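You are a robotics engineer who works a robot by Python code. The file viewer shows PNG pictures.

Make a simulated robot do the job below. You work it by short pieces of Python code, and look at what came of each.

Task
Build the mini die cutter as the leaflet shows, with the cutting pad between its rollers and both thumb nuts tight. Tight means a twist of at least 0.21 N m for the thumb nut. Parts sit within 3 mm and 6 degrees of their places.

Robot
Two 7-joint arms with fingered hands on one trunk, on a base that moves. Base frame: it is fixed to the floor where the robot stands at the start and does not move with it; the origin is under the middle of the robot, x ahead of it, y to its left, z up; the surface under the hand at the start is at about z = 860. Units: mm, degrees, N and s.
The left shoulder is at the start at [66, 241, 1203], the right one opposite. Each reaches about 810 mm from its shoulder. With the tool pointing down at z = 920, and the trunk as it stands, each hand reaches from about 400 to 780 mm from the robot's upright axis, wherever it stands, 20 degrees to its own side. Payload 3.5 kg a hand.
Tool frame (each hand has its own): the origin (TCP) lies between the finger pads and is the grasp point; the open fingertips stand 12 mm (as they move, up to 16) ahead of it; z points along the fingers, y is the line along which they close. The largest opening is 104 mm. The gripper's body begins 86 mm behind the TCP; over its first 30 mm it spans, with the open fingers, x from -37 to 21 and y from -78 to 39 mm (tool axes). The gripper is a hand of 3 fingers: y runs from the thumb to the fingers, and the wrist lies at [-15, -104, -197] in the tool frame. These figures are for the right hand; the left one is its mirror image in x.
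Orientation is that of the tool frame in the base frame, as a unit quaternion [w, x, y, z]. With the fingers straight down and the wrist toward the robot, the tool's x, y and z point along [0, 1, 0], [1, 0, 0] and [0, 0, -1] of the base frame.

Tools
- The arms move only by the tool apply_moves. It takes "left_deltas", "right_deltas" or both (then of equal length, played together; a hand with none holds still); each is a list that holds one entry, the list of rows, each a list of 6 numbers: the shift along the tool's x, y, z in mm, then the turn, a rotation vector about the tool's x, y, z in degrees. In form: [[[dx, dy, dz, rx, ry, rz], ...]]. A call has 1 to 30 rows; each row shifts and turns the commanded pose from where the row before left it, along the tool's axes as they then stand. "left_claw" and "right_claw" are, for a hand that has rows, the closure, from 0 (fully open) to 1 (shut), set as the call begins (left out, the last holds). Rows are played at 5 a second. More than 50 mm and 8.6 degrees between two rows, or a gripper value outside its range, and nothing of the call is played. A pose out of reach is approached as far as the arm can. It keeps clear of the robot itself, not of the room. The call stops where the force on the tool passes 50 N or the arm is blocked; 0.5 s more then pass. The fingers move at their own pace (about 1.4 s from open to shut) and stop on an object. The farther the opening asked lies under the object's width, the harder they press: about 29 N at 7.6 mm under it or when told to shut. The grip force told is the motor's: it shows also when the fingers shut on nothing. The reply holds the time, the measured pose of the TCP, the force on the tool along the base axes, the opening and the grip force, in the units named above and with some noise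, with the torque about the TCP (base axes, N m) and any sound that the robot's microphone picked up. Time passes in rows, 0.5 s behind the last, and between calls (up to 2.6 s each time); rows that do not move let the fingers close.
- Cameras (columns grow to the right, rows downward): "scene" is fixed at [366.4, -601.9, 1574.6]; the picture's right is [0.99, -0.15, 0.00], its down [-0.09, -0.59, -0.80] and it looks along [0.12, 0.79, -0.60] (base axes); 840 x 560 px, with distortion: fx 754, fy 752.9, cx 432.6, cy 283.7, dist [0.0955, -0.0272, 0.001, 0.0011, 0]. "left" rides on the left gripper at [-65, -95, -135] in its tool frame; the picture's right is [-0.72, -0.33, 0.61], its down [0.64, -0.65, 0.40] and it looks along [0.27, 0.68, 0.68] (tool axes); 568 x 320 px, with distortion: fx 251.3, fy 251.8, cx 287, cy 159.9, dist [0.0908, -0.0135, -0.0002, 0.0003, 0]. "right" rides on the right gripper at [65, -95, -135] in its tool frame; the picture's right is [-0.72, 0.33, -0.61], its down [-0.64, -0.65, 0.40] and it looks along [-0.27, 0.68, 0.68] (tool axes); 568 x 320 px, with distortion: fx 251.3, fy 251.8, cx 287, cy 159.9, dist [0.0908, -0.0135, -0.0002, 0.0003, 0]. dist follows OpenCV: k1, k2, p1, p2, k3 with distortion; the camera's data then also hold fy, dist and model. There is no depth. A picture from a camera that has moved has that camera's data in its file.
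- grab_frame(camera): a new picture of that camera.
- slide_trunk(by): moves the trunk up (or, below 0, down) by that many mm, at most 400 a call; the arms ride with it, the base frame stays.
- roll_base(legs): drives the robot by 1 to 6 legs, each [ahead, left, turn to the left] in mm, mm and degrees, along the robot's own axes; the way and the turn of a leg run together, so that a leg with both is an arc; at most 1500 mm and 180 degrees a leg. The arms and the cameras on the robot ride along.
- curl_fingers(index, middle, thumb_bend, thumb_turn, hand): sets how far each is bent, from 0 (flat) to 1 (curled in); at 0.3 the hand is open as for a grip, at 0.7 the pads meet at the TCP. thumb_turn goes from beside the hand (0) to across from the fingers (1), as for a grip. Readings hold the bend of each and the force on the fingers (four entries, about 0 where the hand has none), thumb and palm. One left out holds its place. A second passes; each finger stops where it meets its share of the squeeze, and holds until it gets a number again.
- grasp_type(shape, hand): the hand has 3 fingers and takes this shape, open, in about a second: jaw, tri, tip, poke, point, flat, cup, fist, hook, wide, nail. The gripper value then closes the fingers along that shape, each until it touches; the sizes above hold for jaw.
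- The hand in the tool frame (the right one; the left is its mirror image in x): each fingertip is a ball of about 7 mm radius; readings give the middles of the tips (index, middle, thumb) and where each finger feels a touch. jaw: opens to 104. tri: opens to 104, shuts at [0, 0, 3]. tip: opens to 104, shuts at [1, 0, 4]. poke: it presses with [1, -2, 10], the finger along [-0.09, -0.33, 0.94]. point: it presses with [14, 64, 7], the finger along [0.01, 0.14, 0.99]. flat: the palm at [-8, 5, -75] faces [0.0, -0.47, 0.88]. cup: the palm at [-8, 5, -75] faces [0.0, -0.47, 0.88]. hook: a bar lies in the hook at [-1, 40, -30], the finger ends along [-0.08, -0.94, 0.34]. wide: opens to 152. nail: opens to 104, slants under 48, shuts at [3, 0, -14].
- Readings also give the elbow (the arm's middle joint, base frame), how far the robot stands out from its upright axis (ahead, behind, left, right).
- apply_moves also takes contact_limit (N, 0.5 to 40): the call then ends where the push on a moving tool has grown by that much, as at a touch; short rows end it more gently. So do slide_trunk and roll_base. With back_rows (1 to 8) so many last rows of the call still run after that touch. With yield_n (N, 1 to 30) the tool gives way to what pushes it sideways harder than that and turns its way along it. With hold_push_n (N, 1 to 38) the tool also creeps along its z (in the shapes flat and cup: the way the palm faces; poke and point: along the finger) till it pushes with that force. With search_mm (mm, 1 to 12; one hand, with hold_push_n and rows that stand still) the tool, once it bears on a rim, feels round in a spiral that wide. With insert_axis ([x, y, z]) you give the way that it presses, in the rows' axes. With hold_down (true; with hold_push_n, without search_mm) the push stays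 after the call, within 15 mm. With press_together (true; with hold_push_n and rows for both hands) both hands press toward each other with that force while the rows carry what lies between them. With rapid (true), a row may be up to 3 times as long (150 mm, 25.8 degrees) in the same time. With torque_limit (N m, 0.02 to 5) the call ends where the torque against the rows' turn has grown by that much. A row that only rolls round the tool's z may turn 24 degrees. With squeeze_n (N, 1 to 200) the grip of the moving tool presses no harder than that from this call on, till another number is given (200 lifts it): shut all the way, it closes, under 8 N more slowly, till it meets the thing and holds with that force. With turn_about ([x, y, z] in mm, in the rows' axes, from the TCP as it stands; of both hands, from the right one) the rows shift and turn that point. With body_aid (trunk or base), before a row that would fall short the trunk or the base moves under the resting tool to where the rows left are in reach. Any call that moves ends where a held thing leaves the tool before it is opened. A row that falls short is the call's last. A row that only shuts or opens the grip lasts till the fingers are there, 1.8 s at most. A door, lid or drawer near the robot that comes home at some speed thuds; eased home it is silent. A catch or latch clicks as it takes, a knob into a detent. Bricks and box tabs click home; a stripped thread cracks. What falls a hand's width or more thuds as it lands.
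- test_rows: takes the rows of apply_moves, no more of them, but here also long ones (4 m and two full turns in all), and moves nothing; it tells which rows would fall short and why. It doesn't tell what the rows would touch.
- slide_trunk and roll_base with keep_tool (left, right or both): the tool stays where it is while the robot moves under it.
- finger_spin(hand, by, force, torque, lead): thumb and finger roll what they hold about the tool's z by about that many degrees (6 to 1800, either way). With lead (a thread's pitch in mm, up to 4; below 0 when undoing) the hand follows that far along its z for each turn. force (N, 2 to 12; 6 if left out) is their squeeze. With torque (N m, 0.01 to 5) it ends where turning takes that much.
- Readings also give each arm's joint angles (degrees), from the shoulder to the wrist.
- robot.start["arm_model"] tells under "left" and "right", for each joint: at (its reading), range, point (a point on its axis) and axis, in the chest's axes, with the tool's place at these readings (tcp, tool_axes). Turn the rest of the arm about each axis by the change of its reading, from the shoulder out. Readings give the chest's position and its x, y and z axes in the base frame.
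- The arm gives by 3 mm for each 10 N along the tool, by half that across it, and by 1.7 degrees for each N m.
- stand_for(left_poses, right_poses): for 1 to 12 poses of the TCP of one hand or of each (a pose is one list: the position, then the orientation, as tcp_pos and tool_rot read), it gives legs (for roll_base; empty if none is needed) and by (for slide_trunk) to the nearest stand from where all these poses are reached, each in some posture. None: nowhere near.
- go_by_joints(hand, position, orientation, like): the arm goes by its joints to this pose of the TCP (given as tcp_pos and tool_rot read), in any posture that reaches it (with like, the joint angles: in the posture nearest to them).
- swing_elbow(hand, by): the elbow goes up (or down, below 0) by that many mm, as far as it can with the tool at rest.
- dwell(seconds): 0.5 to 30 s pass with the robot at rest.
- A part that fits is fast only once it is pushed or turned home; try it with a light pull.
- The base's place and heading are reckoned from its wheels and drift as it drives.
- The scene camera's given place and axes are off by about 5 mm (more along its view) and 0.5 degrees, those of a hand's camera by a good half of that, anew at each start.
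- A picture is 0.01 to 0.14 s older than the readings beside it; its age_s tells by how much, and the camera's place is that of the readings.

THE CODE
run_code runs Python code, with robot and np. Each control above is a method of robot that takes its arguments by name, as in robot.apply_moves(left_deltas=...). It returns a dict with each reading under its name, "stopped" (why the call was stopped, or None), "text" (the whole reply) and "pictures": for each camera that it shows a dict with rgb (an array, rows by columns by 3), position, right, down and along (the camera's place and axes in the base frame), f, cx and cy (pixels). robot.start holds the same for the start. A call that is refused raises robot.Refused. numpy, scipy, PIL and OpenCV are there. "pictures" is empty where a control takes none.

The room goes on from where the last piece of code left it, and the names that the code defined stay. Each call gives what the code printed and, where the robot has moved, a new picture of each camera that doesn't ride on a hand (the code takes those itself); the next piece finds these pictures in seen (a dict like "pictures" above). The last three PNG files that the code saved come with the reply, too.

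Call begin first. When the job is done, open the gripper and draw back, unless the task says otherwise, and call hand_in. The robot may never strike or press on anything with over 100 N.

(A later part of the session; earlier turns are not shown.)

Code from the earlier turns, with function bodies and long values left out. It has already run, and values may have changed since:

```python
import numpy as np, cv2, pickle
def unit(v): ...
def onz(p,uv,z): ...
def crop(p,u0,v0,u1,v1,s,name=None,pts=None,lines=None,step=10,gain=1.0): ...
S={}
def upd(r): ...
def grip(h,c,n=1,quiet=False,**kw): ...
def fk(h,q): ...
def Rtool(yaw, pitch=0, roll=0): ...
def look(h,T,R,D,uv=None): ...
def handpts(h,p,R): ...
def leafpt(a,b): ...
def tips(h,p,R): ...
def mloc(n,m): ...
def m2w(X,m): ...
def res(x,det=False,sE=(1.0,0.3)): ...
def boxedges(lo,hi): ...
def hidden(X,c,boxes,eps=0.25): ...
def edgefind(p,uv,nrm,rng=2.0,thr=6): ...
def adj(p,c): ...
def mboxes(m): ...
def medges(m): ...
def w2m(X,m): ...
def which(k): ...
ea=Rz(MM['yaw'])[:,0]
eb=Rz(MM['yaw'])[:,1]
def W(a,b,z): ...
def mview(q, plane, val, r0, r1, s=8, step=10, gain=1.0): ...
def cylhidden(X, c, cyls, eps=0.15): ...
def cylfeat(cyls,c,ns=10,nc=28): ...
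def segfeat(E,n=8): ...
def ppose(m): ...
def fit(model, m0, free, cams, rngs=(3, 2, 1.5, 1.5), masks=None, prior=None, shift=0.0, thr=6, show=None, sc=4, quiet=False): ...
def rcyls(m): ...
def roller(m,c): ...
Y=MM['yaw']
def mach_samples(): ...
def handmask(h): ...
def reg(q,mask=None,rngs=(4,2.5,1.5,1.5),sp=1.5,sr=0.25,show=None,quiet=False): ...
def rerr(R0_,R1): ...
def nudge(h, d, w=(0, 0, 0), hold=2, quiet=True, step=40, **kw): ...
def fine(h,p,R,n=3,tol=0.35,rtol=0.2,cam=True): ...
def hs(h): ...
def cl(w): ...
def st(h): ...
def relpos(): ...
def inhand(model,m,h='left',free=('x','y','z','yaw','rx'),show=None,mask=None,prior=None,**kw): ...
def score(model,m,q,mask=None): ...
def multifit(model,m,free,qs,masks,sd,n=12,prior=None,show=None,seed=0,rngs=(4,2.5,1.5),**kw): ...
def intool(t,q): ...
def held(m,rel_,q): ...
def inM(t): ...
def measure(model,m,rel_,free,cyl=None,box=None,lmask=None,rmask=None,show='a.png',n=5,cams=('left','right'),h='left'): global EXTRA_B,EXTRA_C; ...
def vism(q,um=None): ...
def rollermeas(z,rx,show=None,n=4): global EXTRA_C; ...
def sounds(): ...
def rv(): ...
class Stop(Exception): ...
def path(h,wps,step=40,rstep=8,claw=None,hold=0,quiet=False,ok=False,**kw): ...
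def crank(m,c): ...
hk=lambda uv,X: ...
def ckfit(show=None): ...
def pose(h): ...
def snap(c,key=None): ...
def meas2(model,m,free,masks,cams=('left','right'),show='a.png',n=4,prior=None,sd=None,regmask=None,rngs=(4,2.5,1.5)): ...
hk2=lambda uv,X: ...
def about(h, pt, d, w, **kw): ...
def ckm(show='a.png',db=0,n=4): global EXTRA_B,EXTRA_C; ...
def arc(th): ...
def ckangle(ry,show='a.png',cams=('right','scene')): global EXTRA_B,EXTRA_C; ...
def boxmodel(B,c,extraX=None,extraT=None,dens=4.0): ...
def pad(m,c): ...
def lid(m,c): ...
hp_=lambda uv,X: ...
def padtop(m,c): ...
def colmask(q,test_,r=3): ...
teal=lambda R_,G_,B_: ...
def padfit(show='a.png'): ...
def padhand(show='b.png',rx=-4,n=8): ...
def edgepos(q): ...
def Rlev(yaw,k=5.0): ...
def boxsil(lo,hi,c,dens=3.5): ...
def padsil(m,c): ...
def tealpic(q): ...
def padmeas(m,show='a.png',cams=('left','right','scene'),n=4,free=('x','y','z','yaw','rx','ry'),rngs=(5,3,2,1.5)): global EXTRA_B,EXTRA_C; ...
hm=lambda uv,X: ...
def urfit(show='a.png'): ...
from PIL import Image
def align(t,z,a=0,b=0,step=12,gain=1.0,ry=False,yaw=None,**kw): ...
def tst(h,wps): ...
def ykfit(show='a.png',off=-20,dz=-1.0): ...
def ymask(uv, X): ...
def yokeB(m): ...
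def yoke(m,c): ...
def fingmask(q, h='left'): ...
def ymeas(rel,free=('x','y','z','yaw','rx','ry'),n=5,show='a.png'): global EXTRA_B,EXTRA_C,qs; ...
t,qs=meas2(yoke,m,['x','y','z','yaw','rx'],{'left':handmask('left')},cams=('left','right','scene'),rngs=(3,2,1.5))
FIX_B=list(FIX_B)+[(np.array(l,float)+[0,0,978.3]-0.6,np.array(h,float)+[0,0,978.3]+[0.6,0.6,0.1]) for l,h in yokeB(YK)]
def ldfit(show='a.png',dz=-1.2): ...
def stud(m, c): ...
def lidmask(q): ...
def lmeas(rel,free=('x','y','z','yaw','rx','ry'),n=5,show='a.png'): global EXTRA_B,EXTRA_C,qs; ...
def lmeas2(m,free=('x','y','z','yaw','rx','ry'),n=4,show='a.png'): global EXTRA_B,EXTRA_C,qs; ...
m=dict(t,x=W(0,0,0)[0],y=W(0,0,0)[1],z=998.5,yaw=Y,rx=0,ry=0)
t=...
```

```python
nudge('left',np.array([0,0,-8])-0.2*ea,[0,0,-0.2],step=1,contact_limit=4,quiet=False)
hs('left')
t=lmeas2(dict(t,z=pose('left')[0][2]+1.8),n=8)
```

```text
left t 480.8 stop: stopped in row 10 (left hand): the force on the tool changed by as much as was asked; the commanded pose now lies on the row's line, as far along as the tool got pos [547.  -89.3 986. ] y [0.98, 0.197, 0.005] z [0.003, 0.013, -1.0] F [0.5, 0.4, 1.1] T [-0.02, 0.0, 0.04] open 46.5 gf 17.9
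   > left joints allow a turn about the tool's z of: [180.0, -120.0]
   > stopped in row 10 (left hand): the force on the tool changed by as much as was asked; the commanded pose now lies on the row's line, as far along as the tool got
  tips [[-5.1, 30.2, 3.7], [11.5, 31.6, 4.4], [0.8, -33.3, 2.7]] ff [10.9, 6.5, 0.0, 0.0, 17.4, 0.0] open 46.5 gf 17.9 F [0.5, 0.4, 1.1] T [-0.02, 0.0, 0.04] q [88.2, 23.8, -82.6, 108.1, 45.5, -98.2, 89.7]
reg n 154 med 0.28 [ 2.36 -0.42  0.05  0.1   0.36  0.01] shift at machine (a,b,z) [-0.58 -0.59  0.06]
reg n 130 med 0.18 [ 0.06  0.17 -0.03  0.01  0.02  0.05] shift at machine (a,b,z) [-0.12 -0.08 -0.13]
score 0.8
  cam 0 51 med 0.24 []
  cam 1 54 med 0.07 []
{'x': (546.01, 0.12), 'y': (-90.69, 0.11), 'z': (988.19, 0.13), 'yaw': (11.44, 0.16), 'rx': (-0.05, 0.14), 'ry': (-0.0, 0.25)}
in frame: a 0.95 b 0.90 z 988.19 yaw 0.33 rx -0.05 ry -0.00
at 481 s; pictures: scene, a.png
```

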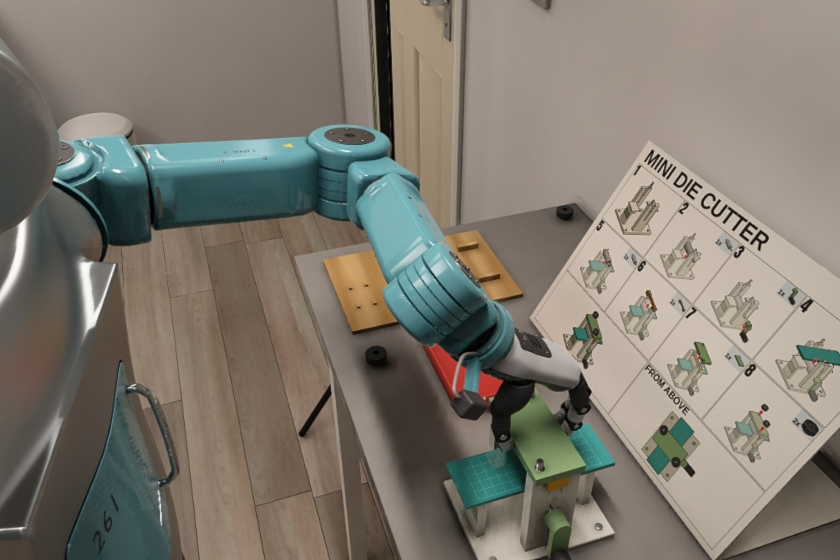

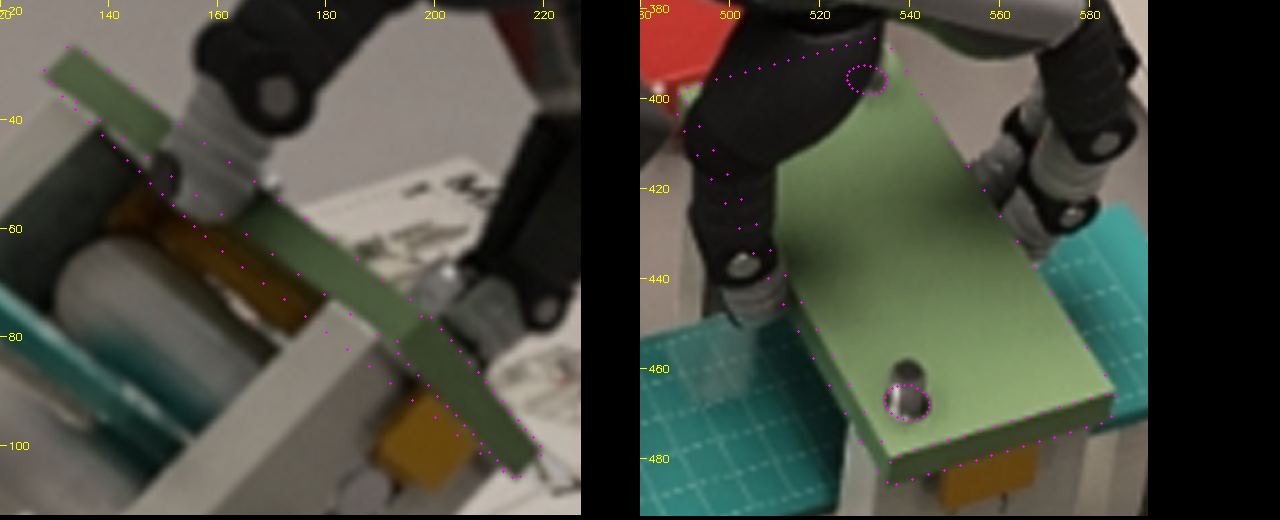

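```python
grip('left',cl(66),2)
nudge('left',[0,0,70],step=8,hold=1,contact_limit=4,quiet=False)
EXTRA_B=list(FIX_B)+[(np.array([-28,-58,978.6]),np.array([28,58,989]))]
t,qs=meas2(lid,t,['x','y','z','yaw'],{'left':handmask('left')},cams=('left','right','scene'),rngs=(3,2,1.5))
LDF=dict(t)
FIX_B=list(FIX_B)+[(np.array([-28,-58,978.4]),np.array([28,58,988.6]))]
Image.fromarray(qs[0]['rgb']).resize((1136,640),Image.BICUBIC).save('c.png')
```

```text
left t 482.1 stop: None pos [547.  -89.3 985.7] y [0.98, 0.197, 0.005] z [0.003, 0.013, -1.0] F [0.1, 0.7, -0.2] T [-0.03, 0.01, -0.01] open 65.2 gf 0.1
   > left joints allow a turn about the tool's z of: [180.0, -120.0]
left t 485.3 stop: None pos [ 546.6  -86.2 1057.1] y [0.981, 0.193, 0.007] z [0.005, 0.012, -1.0] F [-0.5, -0.3, -0.2] T [-0.01, 0.02, -0.01] open 65.2 gf 0.1
   > left joints allow a turn about the tool's z of: [170.0, -120.0]
reg n 109 med 0.07 [ 0.23  0.25  0.12  0.   -0.01  0.  ] shift at machine (a,b,z) [-0.2  -0.01 -0.35]
reg n 180 med 0.24 [ 0.87 -0.38  0.04  0.11  0.13 -0.03] shift at machine (a,b,z) [-0.03 -0.28 -0.01]
reg n 133 med 0.19 [0.06 0.16 0.06 0.01 0.02 0.04] shift at machine (a,b,z) [-0.06 -0.05 -0.19]
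score 0.79
  cam 0 63 med 0.29 []
  cam 1 63 med 0.25 []
  cam 2 83 med 0.25 []
{'x': (546.09, 0.06), 'y': (-90.9, 0.07), 'z': (988.11, 0.07), 'yaw': (11.46, 0.08)}
in frame: a 0.99 b 0.68 z 988.11 yaw 0.34 rx -0.05 ry -0.00
at 485 s; pictures: scene, a.png, c.png
```

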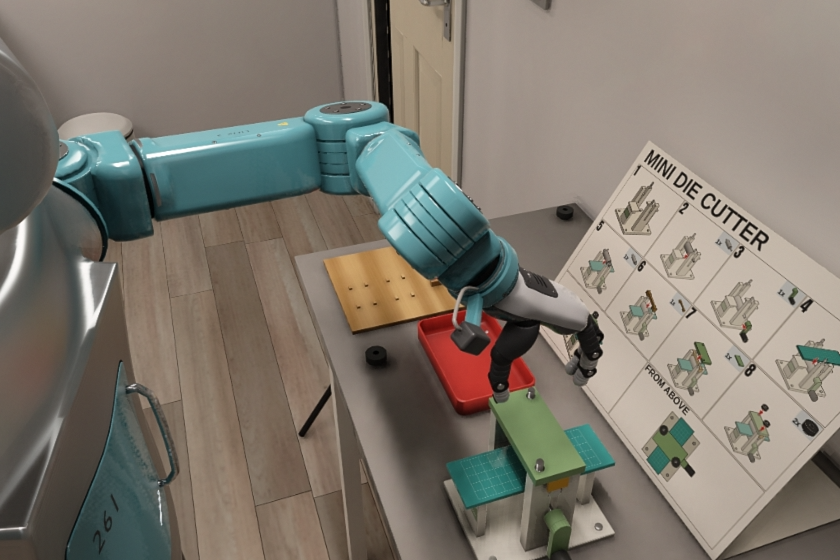

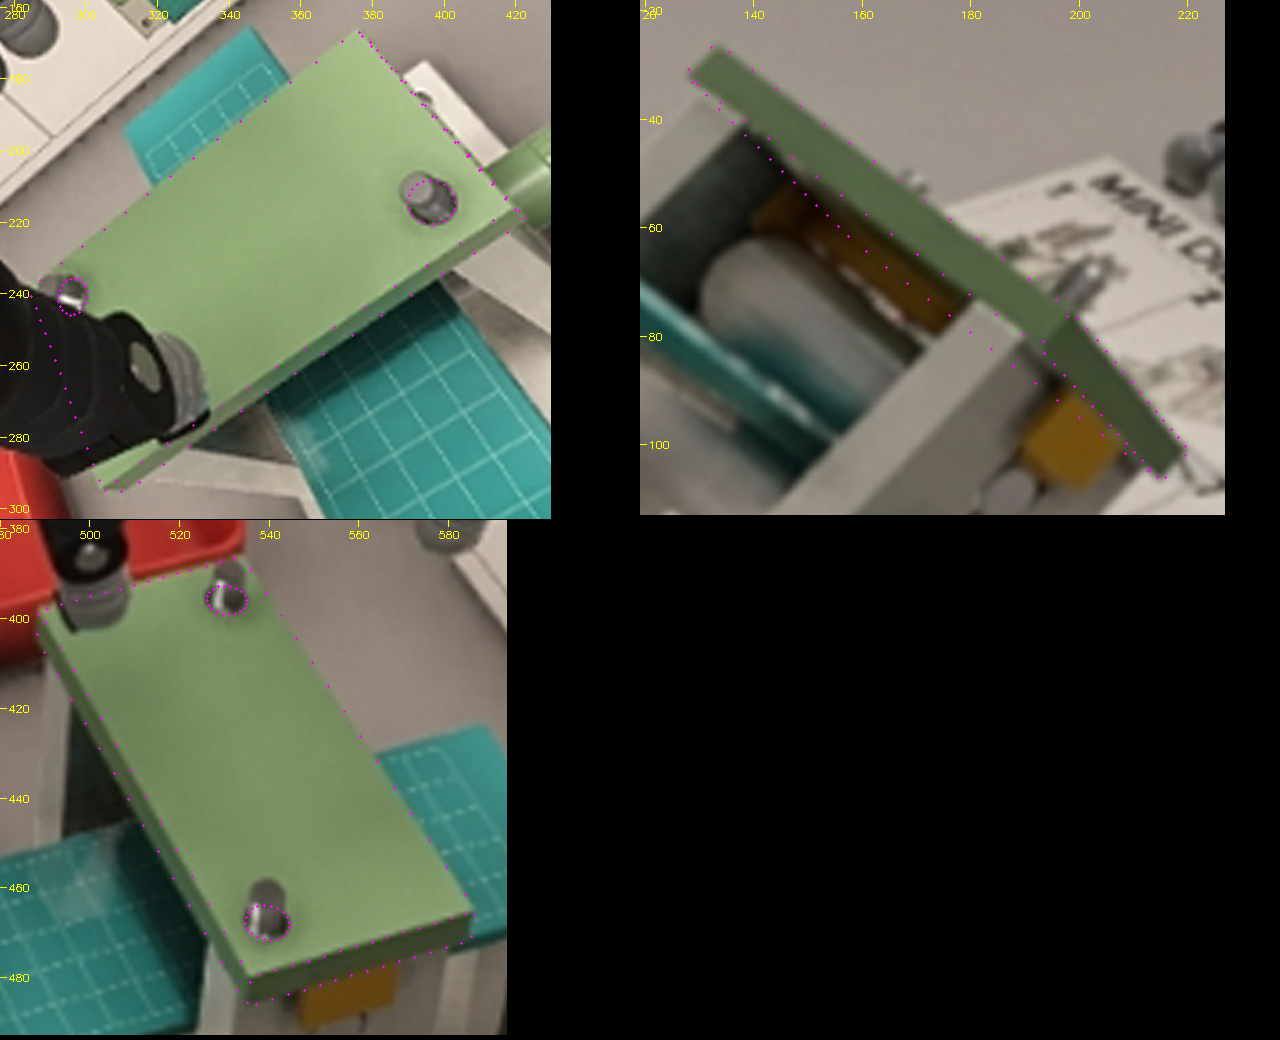

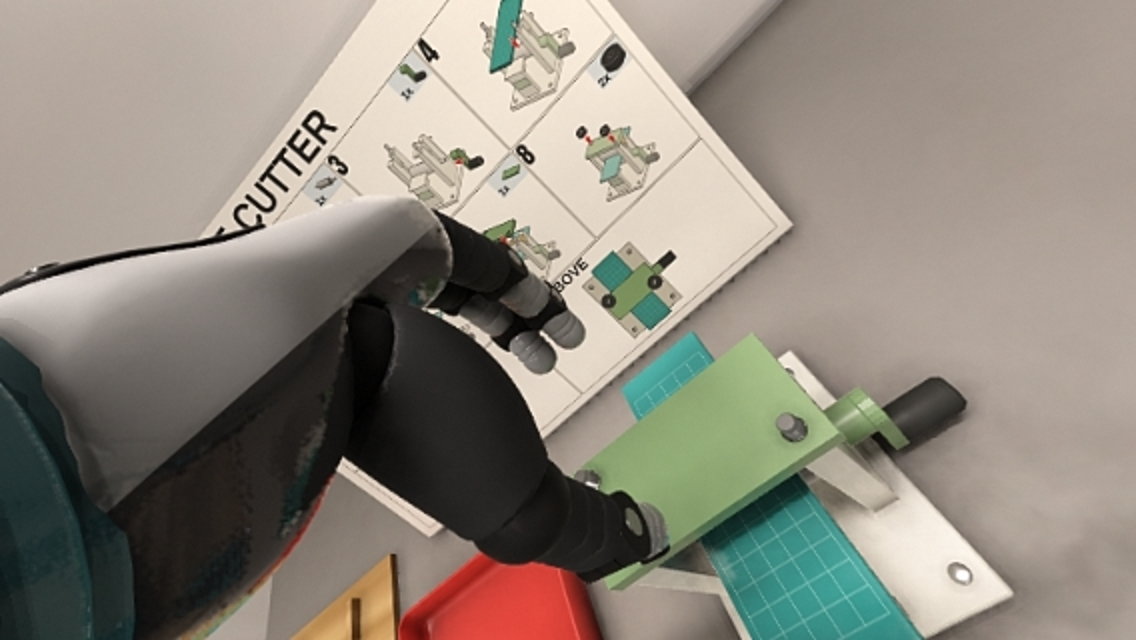

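```python
qs_=snap('scene')
for uv in [(420,322),(459,408),(534,382),(489,308)]: print(onz(qs_,uv,890))
Rn_=Rtool(0,0); pn=np.array([403,173,872.])
wps=[(W(-30,60,1060),Rtool(Y,0)),(np.array([430,150,1000.]),Rn_),(pn+[0,0,60],Rn_)]
if tst('left',wps+[(pn,Rn_)]):
    path('left',wps[:2],step=35,rstep=6,hold=0)
    r=upd(robot.grasp_type(shape='tip',hand='left')); print(r['text'])
    path('left',wps[2:],step=25,rstep=6,hold=3,claw=cl(44),squeeze_n=200)
hs('left')
q=snap('left','nA1'); Image.fromarray(q['rgb']).resize((1136,640),Image.BICUBIC).save('c.png')
```

```text
[466.35 211.47 890.  ]
[492.47  41.17 890.  ]
[595.69  72.22 890.  ]
[569.36 228.28 890.  ]
every row is in reach
left fingertips at the last pose, as now bent (base frame): [[443.0, 165.0, 867.0], [443.0, 182.0, 867.0], [362.0, 171.0, 868.0]]
left t 487.6 stop: None pos [429.8 147.7 998.7] y [1.0, 0.004, -0.003] z [-0.003, -0.0, -1.0] F [0.6, 0.1, 0.6] T [-0.01, 0.01, 0.02] open 65.2 gf 0.0
   > left joints allow a turn about the tool's z of: [230.0, -100.0]
t: 488.5
left_tcp_pos: [429.7, 147.7, 998.7]
left_tool_rot: [-0.001, 0.706, 0.709, -0.001]
left_ft_force: [0.1, -0.7, 0.3]
left_ft_torque: [0.01, 0.02, -0.01]
left_opening: 96.9
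left_grasp_force: 0.0
left_shape: tip
left_bend: [0.31, 0.9, 0.34, 0.98]
left_finger forces: [0.0, 0.1, 0.0, 0.1, 0.1, 0.0]
left_fingertips: [[-0.6, 57.0, 3.1], [9.9, -4.1, -41.8], [0.1, -58.7, 1.9]]
left_joint angles: [87.3, 85.8, -80.3, 142.2, 57.1, -70.9, 62.0]
left_elbow: [148.1, 377.7, 1197.5]
right_tcp_pos: [521.9, -328.1, 942.2]
right_tool_rot: [0.169, 0.344, 0.83, 0.406]
right_ft_force: [0.4, 0.3, -0.6]
right_ft_torque: [0.02, 0.0, 0.0]
right_opening: 9.4
right_grasp_force: 0.0
right_shape: jaw
right_bend: [0.66, 0.66, 0.66, 1.0]
right_finger forces: [0.0, 0.0, 0.0, 0.0, 0.0, 0.0]
right_fingertips: [[6.0, 12.5, 4.4], [-11.6, 12.3, 4.1], [0.0, -13.0, 3.0]]
right_joint angles: [-64.8, 146.4, 6.6, 113.3, -72.9, -75.8, 167.8]
right_elbow: [345.9, -565.7, 1248.5]
trunk travel left (down, up): [-296.0, 458.0]
robot x, y, heading: [29.5, -163.0, -0.2]
stands out: [522.0, 240.0, 604.0, 476.0]
chest position: [76.8, -160.9, 1200.3]
chest axes: [[0.9914, -0.0011, -0.1307], [0.0011, 1.0, 0.0], [0.1307, -0.0002, 0.9914]]
left t 490.4 stop: None pos [403.6 174.5 931.1] y [1.0, -0.003, 0.004] z [0.004, -0.001, -1.0] F [-0.2, 0.0, 0.5] T [-0.01, 0.0, -0.01] open 40.8 gf 0.0
   > left joints allow a turn about the tool's z of: [230.0, 0.0]
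  tips [[-0.3, 28.3, 4.4], [8.9, -4.4, -47.0], [-0.7, -27.8, 3.0]] ff [0.0, 0.1, 0.0, 0.0, 0.0, 0.0] open 40.8 gf 0.0 F [-0.2, 0.0, 0.5] T [-0.01, 0.0, -0.01] q [76.5, 93.5, -88.5, 142.7, 41.0, -56.8, 64.7]
at 490 s; pictures: scene, c.png
```

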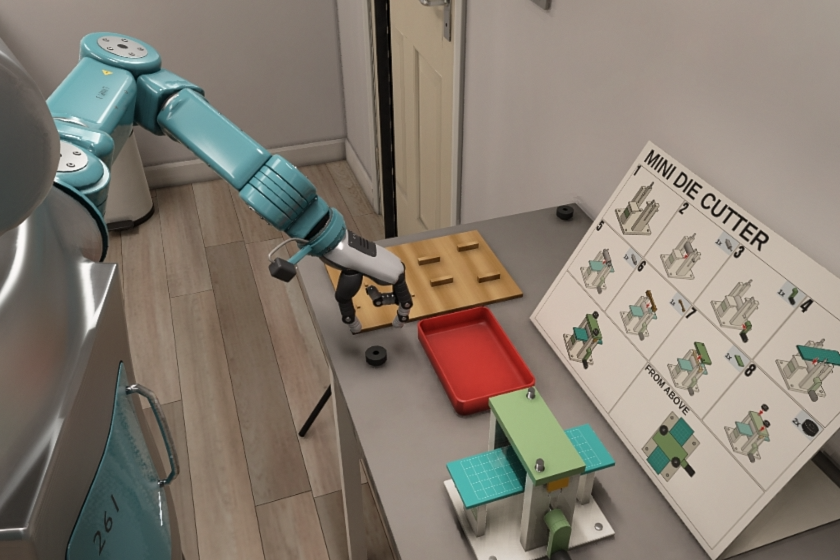

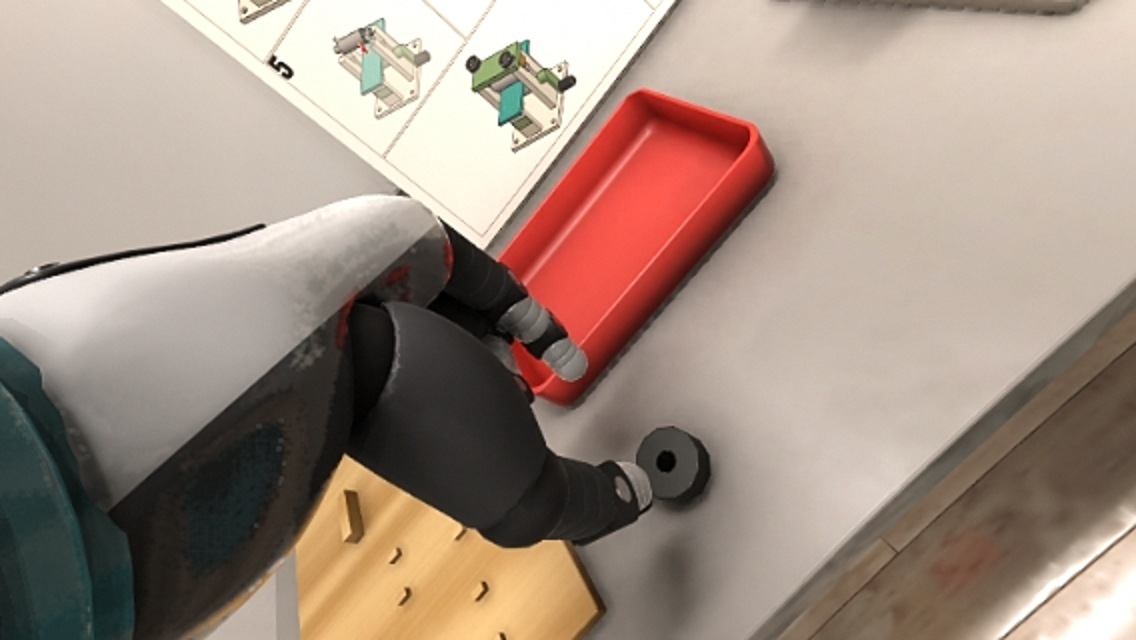

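```python
def nut(m,c):
    R_,H,rh=m['R'],m['H'],m['rh']; a=np.radians(np.arange(12)*30+15); V=np.stack([R_*np.cos(a),R_*np.sin(a),0*a],1)
    X=[];T=[];vis=[]
    fv=[]
    for i in range(12):
        A,B=V[i],V[(i+1)%12]; mid=(A+B)/2; fv.append((c-mid)[:2]@mid[:2]>0)
    for i in range(12):
        A,B=V[i],V[(i+1)%12]
        for t_ in(0.25,0.5,0.75):
            X.append(A+(B-A)*t_);T.append(unit(B-A));vis.append(c[2]>0 or fv[i])
            X.append(A+(B-A)*t_-[0,0,H]);T.append(unit(B-A));vis.append(c[2]<-H or fv[i])
        for t_ in(0.2,0.4,0.6,0.8):
            X.append(A-[0,0,H*t_]);T.append(np.array([0,0,1.]));vis.append(fv[i]!=fv[i-1])
    for b in np.linspace(0,2*np.pi,14,endpoint=False):
        X.append(np.array([rh*np.cos(b),rh*np.sin(b),0]));T.append(np.array([-np.sin(b),np.cos(b),0]));vis.append(c[2]>0)
    return np.array(X),np.array(T),np.array(vis)
nudge('left',[8,8,0],hold=2)
q=snap('left','nA2'); qs_=snap('scene')
crop(q,315,205,385,275,12,'b.png',gain=2.5)
crop(qs_,360,340,392,372,24,'c.png',gain=2.5)
NA=dict(x=403.,y=173.,z=874.,yaw=0,rx=0,ry=0,R=14.5,H=14.,rh=4.)
NA=multifit(nut,NA,['x','y','z','yaw','R','H','rh'],[q,qs_],[None,None],dict(x=1.5,y=1.5,z=1,yaw=10,R=.3,H=.5,rh=.2),n=15,prior=dict(x=4,y=4,z=3,yaw=30,R=1,H=2,rh=1),show='a.png')
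```

```text
score 0.64
  cam 0 69 med 0.3 []
  cam 1 72 med 0.79 []
{'x': (400.96, 0.11), 'y': (174.26, 0.12), 'z': (875.48, 0.24), 'yaw': (25.67, 1.9), 'R': (15.0, 0.08), 'H': (11.16, 0.33), 'rh': (4.4, 0.1)}
at 491 s; pictures: scene, b.png, c.png, a.png
```

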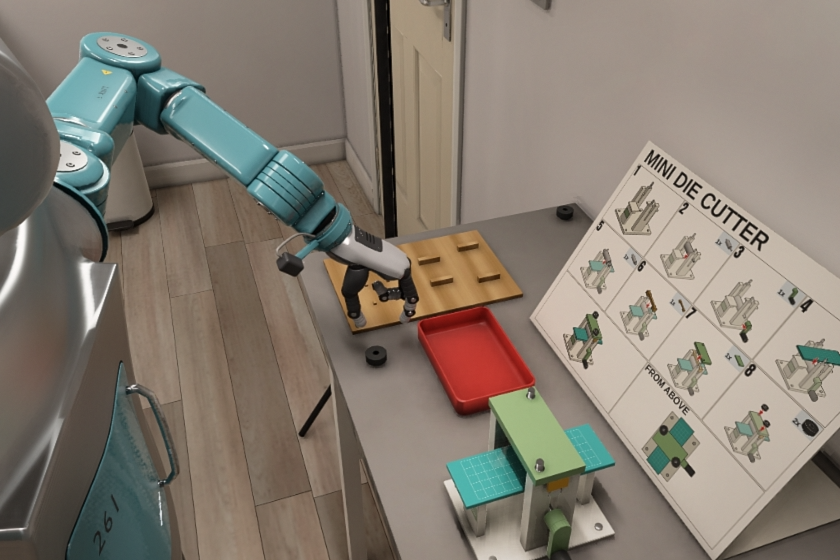

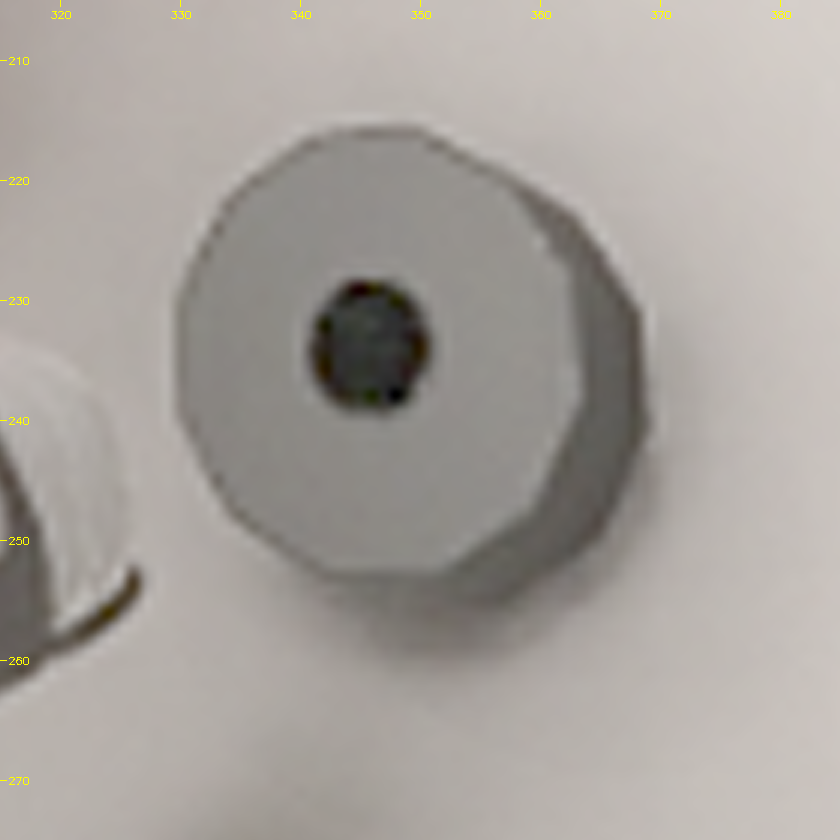

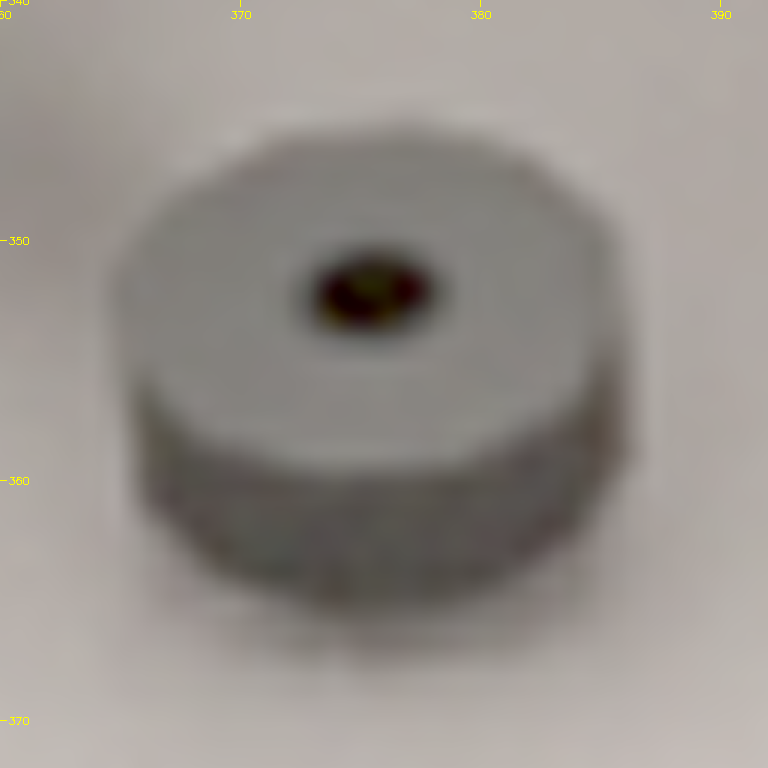

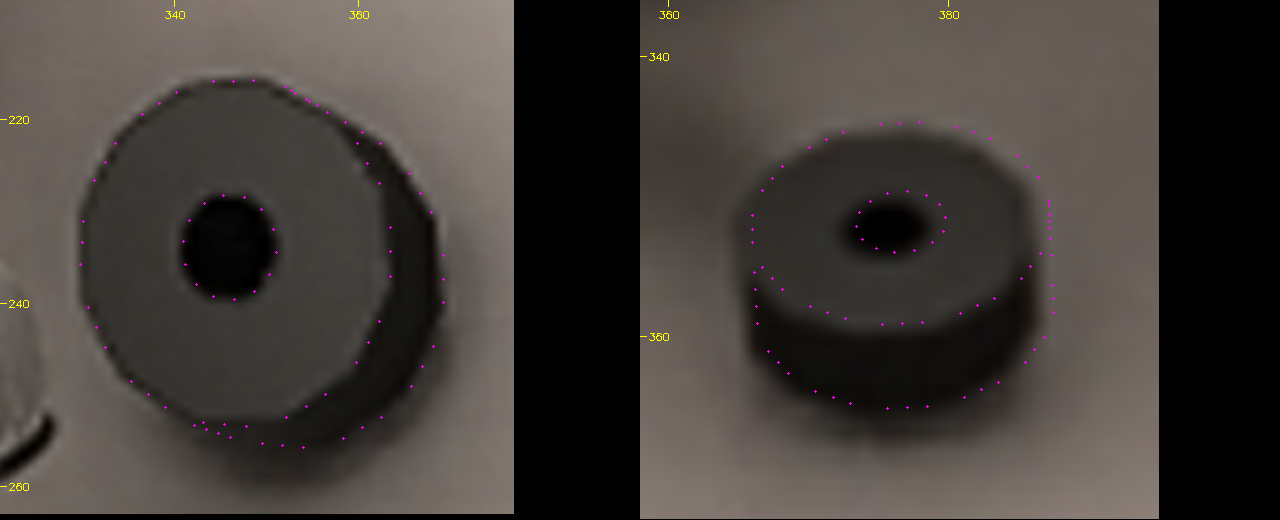

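```python
def fingm(h='left'):
    # picture mask of the own hand for the tip shape: hides points behind thumb and index
    tips=np.array(S[h+'_fingertips']); q=qcur
    def f(uv,X):
        L=(X-q['tcp'])@q['R']; c=(q['position']-q['tcp'])@q['R']; yi=tips[0][1]; yt=tips[2][1]
        B=[(np.array(l,float),np.array(hh,float)) for l,hh in [((-9,yi-6,-8),(9,yi+18,12)),((-10,yi+5,-80),(10,yi+40,-5)),((-10,yt-12,-12),(10,yt+6.5,11.5)),((-12,yt-25,-40),(12,yt+2,-10)),((-18,yt-35,-100),(18,yt+5,-35))]]
        return ~hidden(L,c,B)
    return f
print([k for k in S.keys()][:12])
NA=fit(nut,dict(NA,z=875,H=10.5),['x','y','yaw','R','H','rh'],[q],prior=dict(R=.5,H=1,rh=.5),rngs=(2,1.5,1.2,1),show='a.png')
```

```text
['stopped', 'text', 't', 'left_tcp_pos', 'left_tool_rot', 'left_ft_force', 'left_ft_torque', 'left_opening', 'left_grasp_force', 'left_shape', 'left_bend', 'left_finger forces']
  cam 0 68 med 0.11 []
{'x': (401.43, 0.07), 'y': (174.6, 0.07), 'yaw': (29.42, 1.66), 'R': (15.05, 0.06), 'H': (11.27, 0.35), 'rh': (4.44, 0.1)}
at 491 s; pictures: a.png
```

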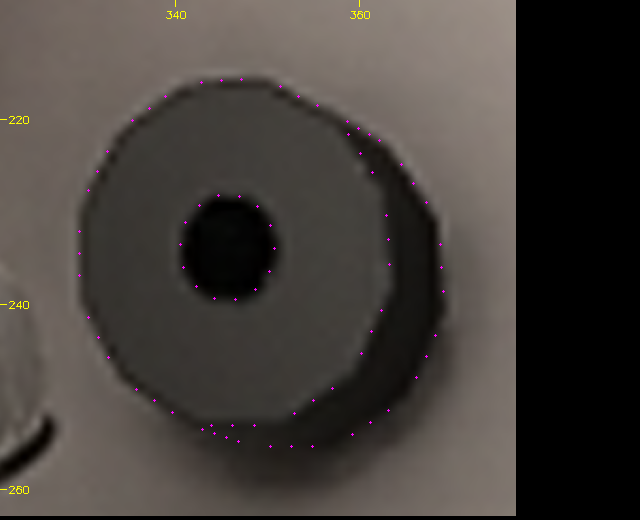

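```python
an=[]
for uv in [(350,215.4),(340.8,216.3),(329.8,230.4),(329.8,238.8),(334.3,247.9),(342.5,252.9),(351.7,252.7),(360,247),(363.7,237.5),(362.7,227.9)]:
    p=onz(q,(uv[0]-0.0,uv[1]-0.0),875)-[NA['x'],NA['y'],0]; an.append((np.degrees(np.arctan2(p[1],p[0]))-15+15)%30-15+0)
print(np.round(an,1))
va=np.degrees(np.angle(np.mean(np.exp(1j*np.radians(np.array(an)*12)))))/12
fy=(va+15+15)%30-15; print('vertex',va,'flat normal',fy)
NA['yaw']=fy
def nfit(m,show='a.png',dz=-1.0,yaw=None,free=('x','y','z')):
    global qcur
    q=qcur=snap('left'); t=multifit(nut,m,list(free),[q],[fingm()],dict(x=1.2,y=1.2,z=.3),n=6,prior=dict(x=5,y=5,z=0.5),show=show,rngs=(4,2.5,1.5,1.2))
    d=np.array([t['x'],t['y'],t['z']+dz])-q['tcp']; w=rerr(q['R'],Rtool(m['yaw'] if yaw is None else yaw,0)); print('d',d,'w',w); return d,w,q,t
d,w,q,t=nfit(NA)
nudge('left',d+[0,0,16],w,step=12,contact_limit=3,quiet=False)
d,w,q,t=nfit(NA,'b.png')
```

```text
[-2.8 -0.7  1.5 -1.7  0.7  2.3  2.2  2.7  1.6 -0.9]
vertex 0.5020196575473325 flat normal -14.497980342452667
score 0.83
  cam 0 71 med 0.17 []
{'x': (401.07, 0.19), 'y': (174.39, 0.13), 'z': (875.66, 0.43)}
d [-11.84  -6.61 -58.59] w [  0.07   0.12 -14.39]
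left t 493.4 stop: None pos [400.1 175.6 889.2] y [0.969, -0.248, 0.003] z [0.003, -0.0, -1.0] F [-0.1, 0.0, 0.6] T [0.0, 0.01, 0.0] open 40.9 gf 0.0
   > left joints allow a turn about the tool's z of: [10.0, -120.0]
score 0.8
  cam 0 44 med 0.19 []
{'x': (401.22, 0.33), 'y': (174.97, 0.11), 'z': (874.95, 0.45)}
d [  0.18  -0.76 -15.37] w [ 0.04  0.24 -0.25]
at 493 s; pictures: scene, a.png, b.png
```

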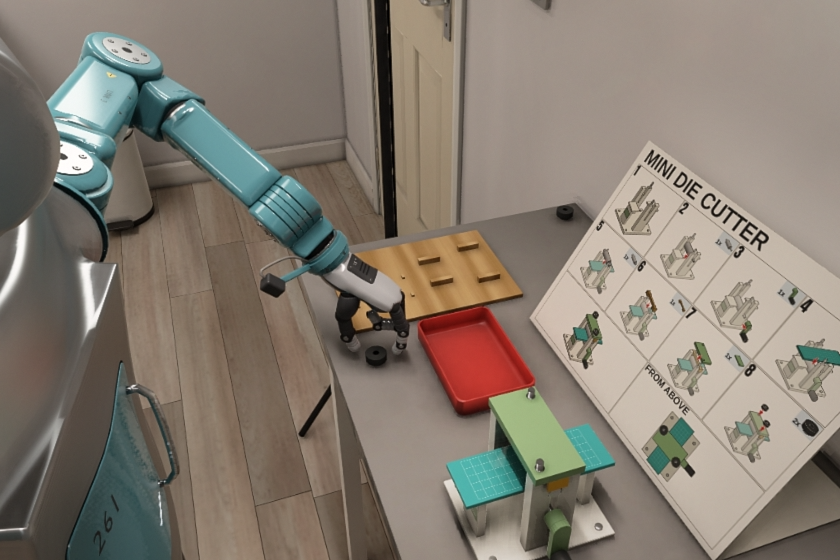

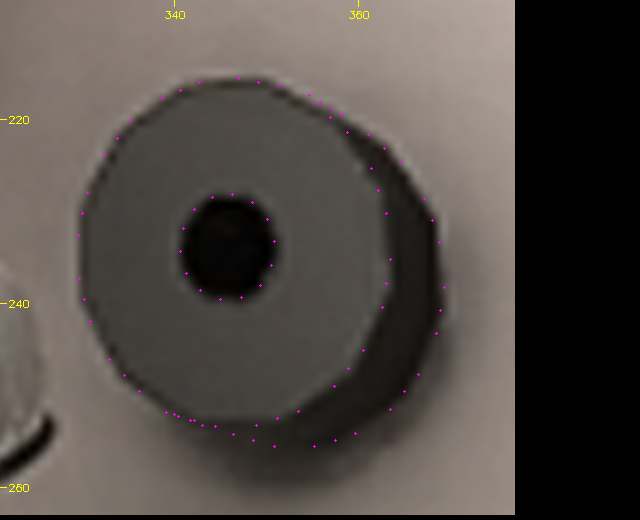

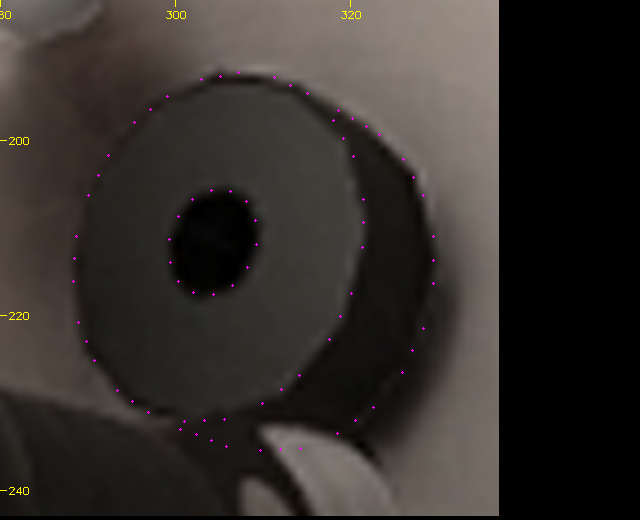

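```python
NA['yaw']=0.2
d,w,q,t=nfit(NA)
nudge('left',[d[0],d[1],0],w,step=12,contact_limit=3,quiet=False)
d,w,q,t=nfit(NA,'b.png')
nudge('left',[d[0],d[1],d[2]+3],w*0.5,step=4,contact_limit=3,quiet=False)
d,w,q,t=nfit(NA,'c.png'); hs('left')
```

```text
score 0.8
  cam 0 45 med 0.09 []
{'x': (401.7, 0.33), 'y': (175.13, 0.11), 'z': (874.39, 0.47)}
d [  0.66  -0.6  -15.93] w [ 0.01  0.24 14.45]
left t 494.4 stop: None pos [400.6 176.  889.3] y [1.0, -0.003, -0.004] z [-0.004, -0.001, -1.0] F [0.0, 0.5, -0.5] T [-0.03, 0.03, -0.04] open 40.9 gf 0.1
   > left joints allow a turn about the tool's z of: [30.0, -100.0]
score 0.87
  cam 0 46 med 0.14 []
{'x': (401.02, 0.29), 'y': (175.19, 0.17), 'z': (874.45, 0.45)}
d [  0.32   1.46 -17.  ] w [ 0.04 -0.3   0.48]
left t 495.8 stop: None pos [400.9 178.1 874.8] y [1.0, 0.006, 0.003] z [0.003, -0.003, -1.0] F [-0.6, -1.0, 0.4] T [0.05, 0.0, -0.02] open 40.9 gf 0.2
   > left joints allow a turn about the tool's z of: [30.0, -100.0]
score 0.81
  cam 0 42 med 0.13 []
{'x': (400.6, 0.39), 'y': (175.5, 0.22), 'z': (872.6, 0.56)}
d [ 0.54 -0.24 -3.15] w [ 0.18  0.03 -0.08]
  tips [[0.6, 29.4, 4.0], [8.9, -4.4, -47.0], [0.0, -30.4, 2.9]] ff [0.0, 0.0, 0.1, 0.0, 0.0, 0.0] open 40.9 gf 0.2 F [-0.6, -1.0, 0.4] T [0.05, 0.0, -0.02] q [68.6, 89.8, -93.7, 138.1, 26.3, -51.4, 73.2]
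at 496 s; pictures: scene, a.png, b.png, c.png
```

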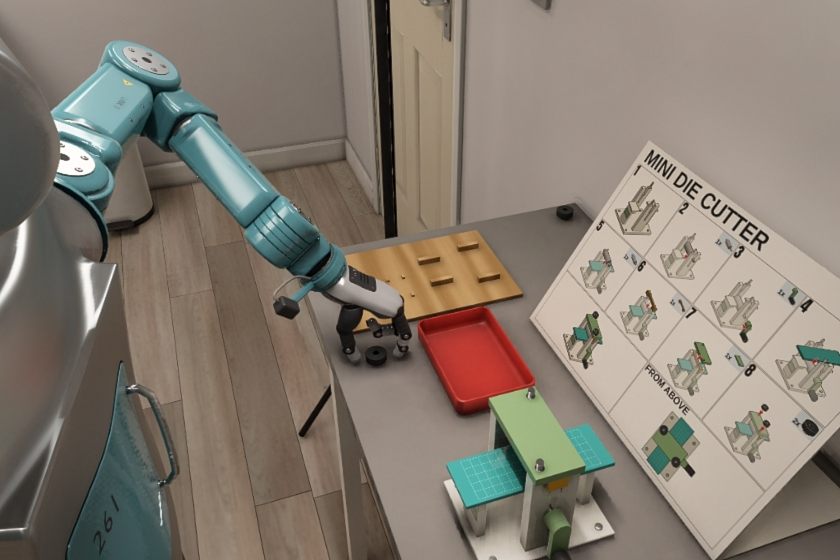

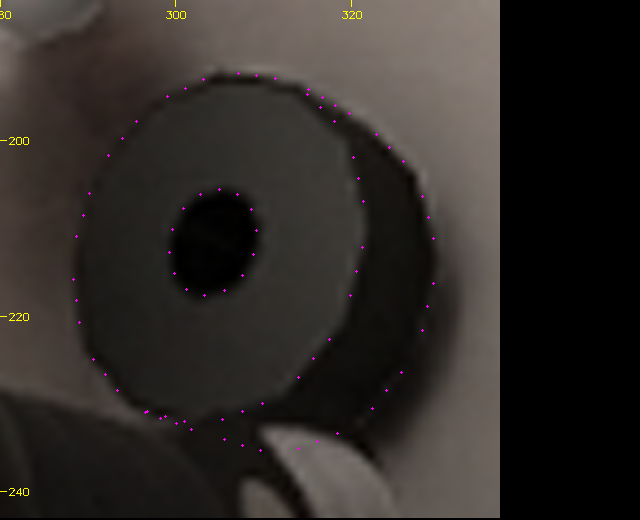

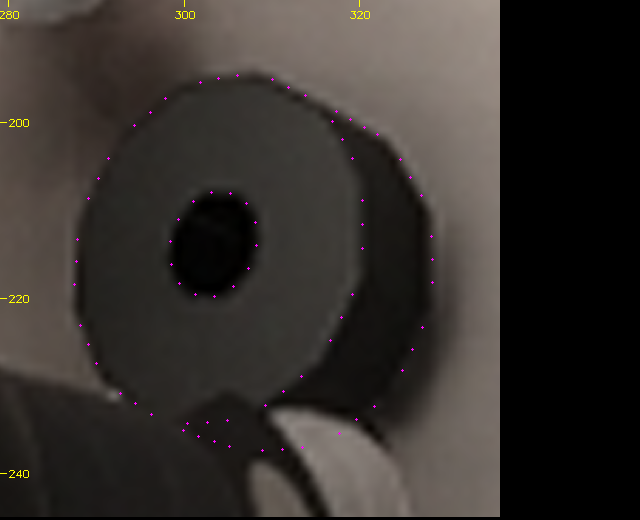

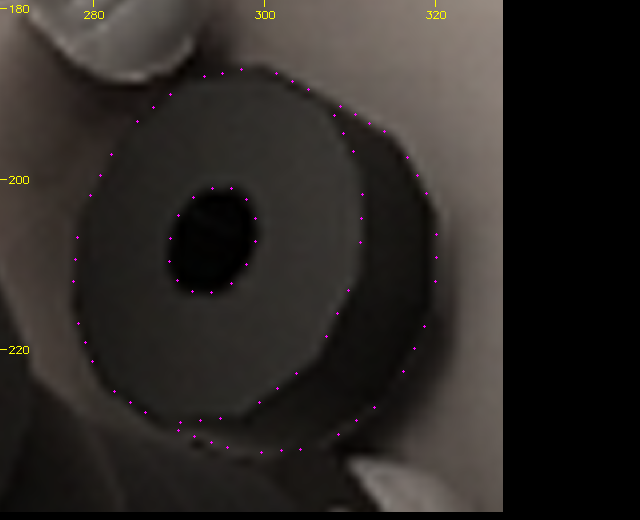

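```python
nudge('left',[0,0,-6],step=0.75,contact_limit=2,quiet=False)
hs('left')
d,w,q,t=nfit(dict(NA,z=873.5),'c.png'); print(q['tcp'])
```

```text
left t 497.6 stop: stopped in row 7 (left hand): the force on the tool changed by as much as was asked; the commanded pose now lies on the row's line, as far along as the tool got pos [401.5 177.7 871.3] y [1.0, 0.006, 0.001] z [0.001, -0.001, -1.0] F [-0.2, -0.1, -1.1] T [0.02, 0.03, 0.01] open 43.5 gf 0.1
   > left joints allow a turn about the tool's z of: [30.0, -100.0]
   > stopped in row 7 (left hand): the force on the tool changed by as much as was asked; the commanded pose now lies on the row's line, as far along as the tool got
  tips [[0.6, 29.4, 4.0], [8.9, -4.4, -47.0], [0.0, -30.4, 2.9]] ff [0.1, 0.0, 0.0, 0.0, 0.2, 0.1] open 43.5 gf 0.1 F [-0.2, -0.1, -1.1] T [0.02, 0.03, 0.01] q [68.3, 89.6, -93.9, 137.8, 25.7, -51.3, 73.6]
score 0.78
  cam 0 39 med 0.13 []
{'x': (402.16, 0.34), 'y': (175.7, 0.18), 'z': (873.97, 0.46)}
d [ 0.69 -0.32 -0.92] w [ 0.24  0.16 -0.15]
[401.47 176.02 873.89]
at 498 s; pictures: scene, c.png
```

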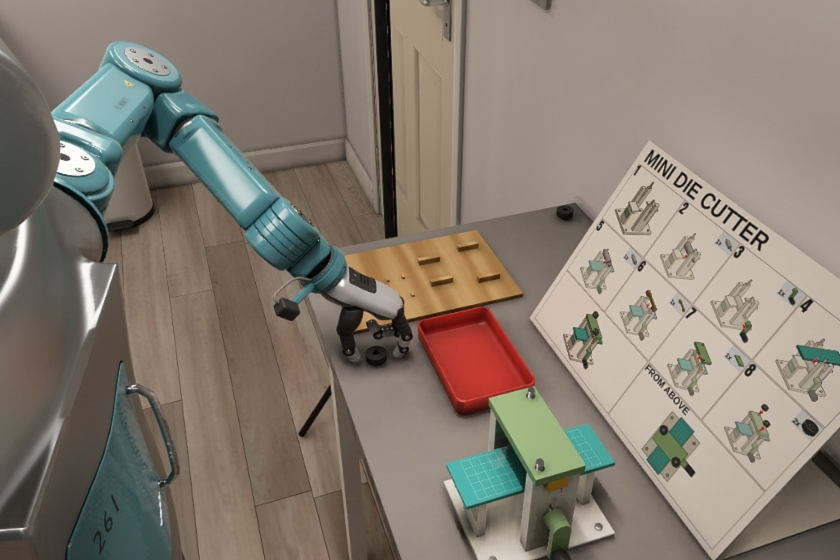

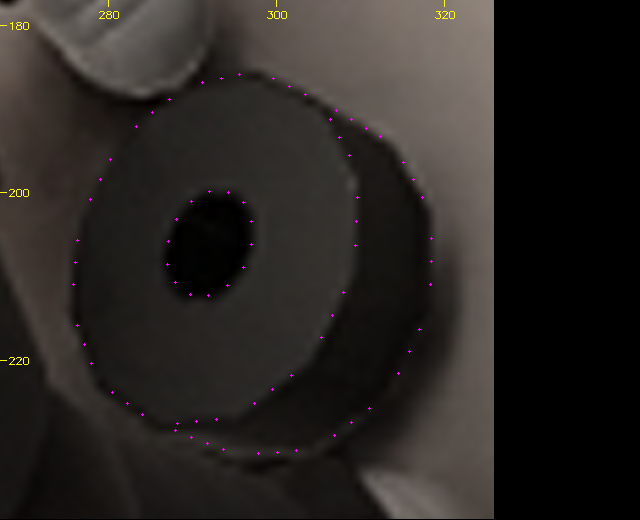

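```python
nudge('left',[0.3,-0.2,0.4],hold=1)
grip('left',1.0,2,squeeze_n=10)
hs('left')
nudge('left',[0,0,30],step=6,hold=2,quiet=False)
hs('left')
q=qcur=snap('left'); qs_=snap('scene')
m=dict(NA,x=q['tcp'][0],y=q['tcp'][1],z=q['tcp'][2]-0.3)
t=multifit(nut,m,['x','y','z','rx','ry'],[q,qs_],[fingm(),None],dict(x=1.2,y=1.2,z=1,rx=3,ry=3),n=10,prior=dict(x=3,y=3,z=2,rx=10,ry=10),show='a.png',rngs=(3,2,1.5,1.2))
HN=intool(t,q)
```

```text
left t 499.3 stop: None pos [401.5 177.8 871.3] y [1.0, 0.006, 0.001] z [0.001, -0.001, -1.0] F [1.1, -0.2, 0.4] T [-0.01, 0.02, 0.01] open 23.7 gf 10.4
   > left joints allow a turn about the tool's z of: [30.0, -100.0]
  tips [[0.4, 17.4, 3.9], [8.8, -3.1, -49.3], [0.2, -21.1, 3.2]] ff [7.3, 0.0, 0.0, 0.0, 7.4, 0.0] open 23.7 gf 10.4 F [1.1, -0.2, 0.4] T [-0.01, 0.02, 0.01] q [68.3, 89.6, -93.9, 137.8, 25.7, -51.2, 73.6]
left t 500.8 stop: None pos [401.1 176.1 902.4] y [1.0, 0.006, 0.001] z [0.001, -0.001, -1.0] F [0.5, -0.5, 0.1] T [0.0, -0.01, 0.0] open 22.7 gf 10.4
   > left joints allow a turn about the tool's z of: [230.0, -100.0]
  tips [[0.4, 17.4, 3.9], [9.3, -1.6, -58.5], [-0.8, -20.2, 3.1]] ff [9.5, 0.0, 0.1, 0.0, 9.5, 0.0] open 22.7 gf 10.4 F [0.5, -0.5, 0.1] T [0.0, -0.01, 0.0] q [70.9, 92.2, -89.9, 141.1, 33.2, -54.0, 69.3]
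score 0.75
  cam 0 27 med 0.31 []
  cam 1 70 med 0.24 []
{'x': (399.79, 0.12), 'y': (174.21, 0.13), 'z': (905.63, 0.2), 'rx': (-0.63, 0.86), 'ry': (4.02, 0.93)}
in tool [-1.11 -0.71 -2.32] rot [-0.49  4.06 -0.08]
at 501 s; pictures: scene, a.png
```

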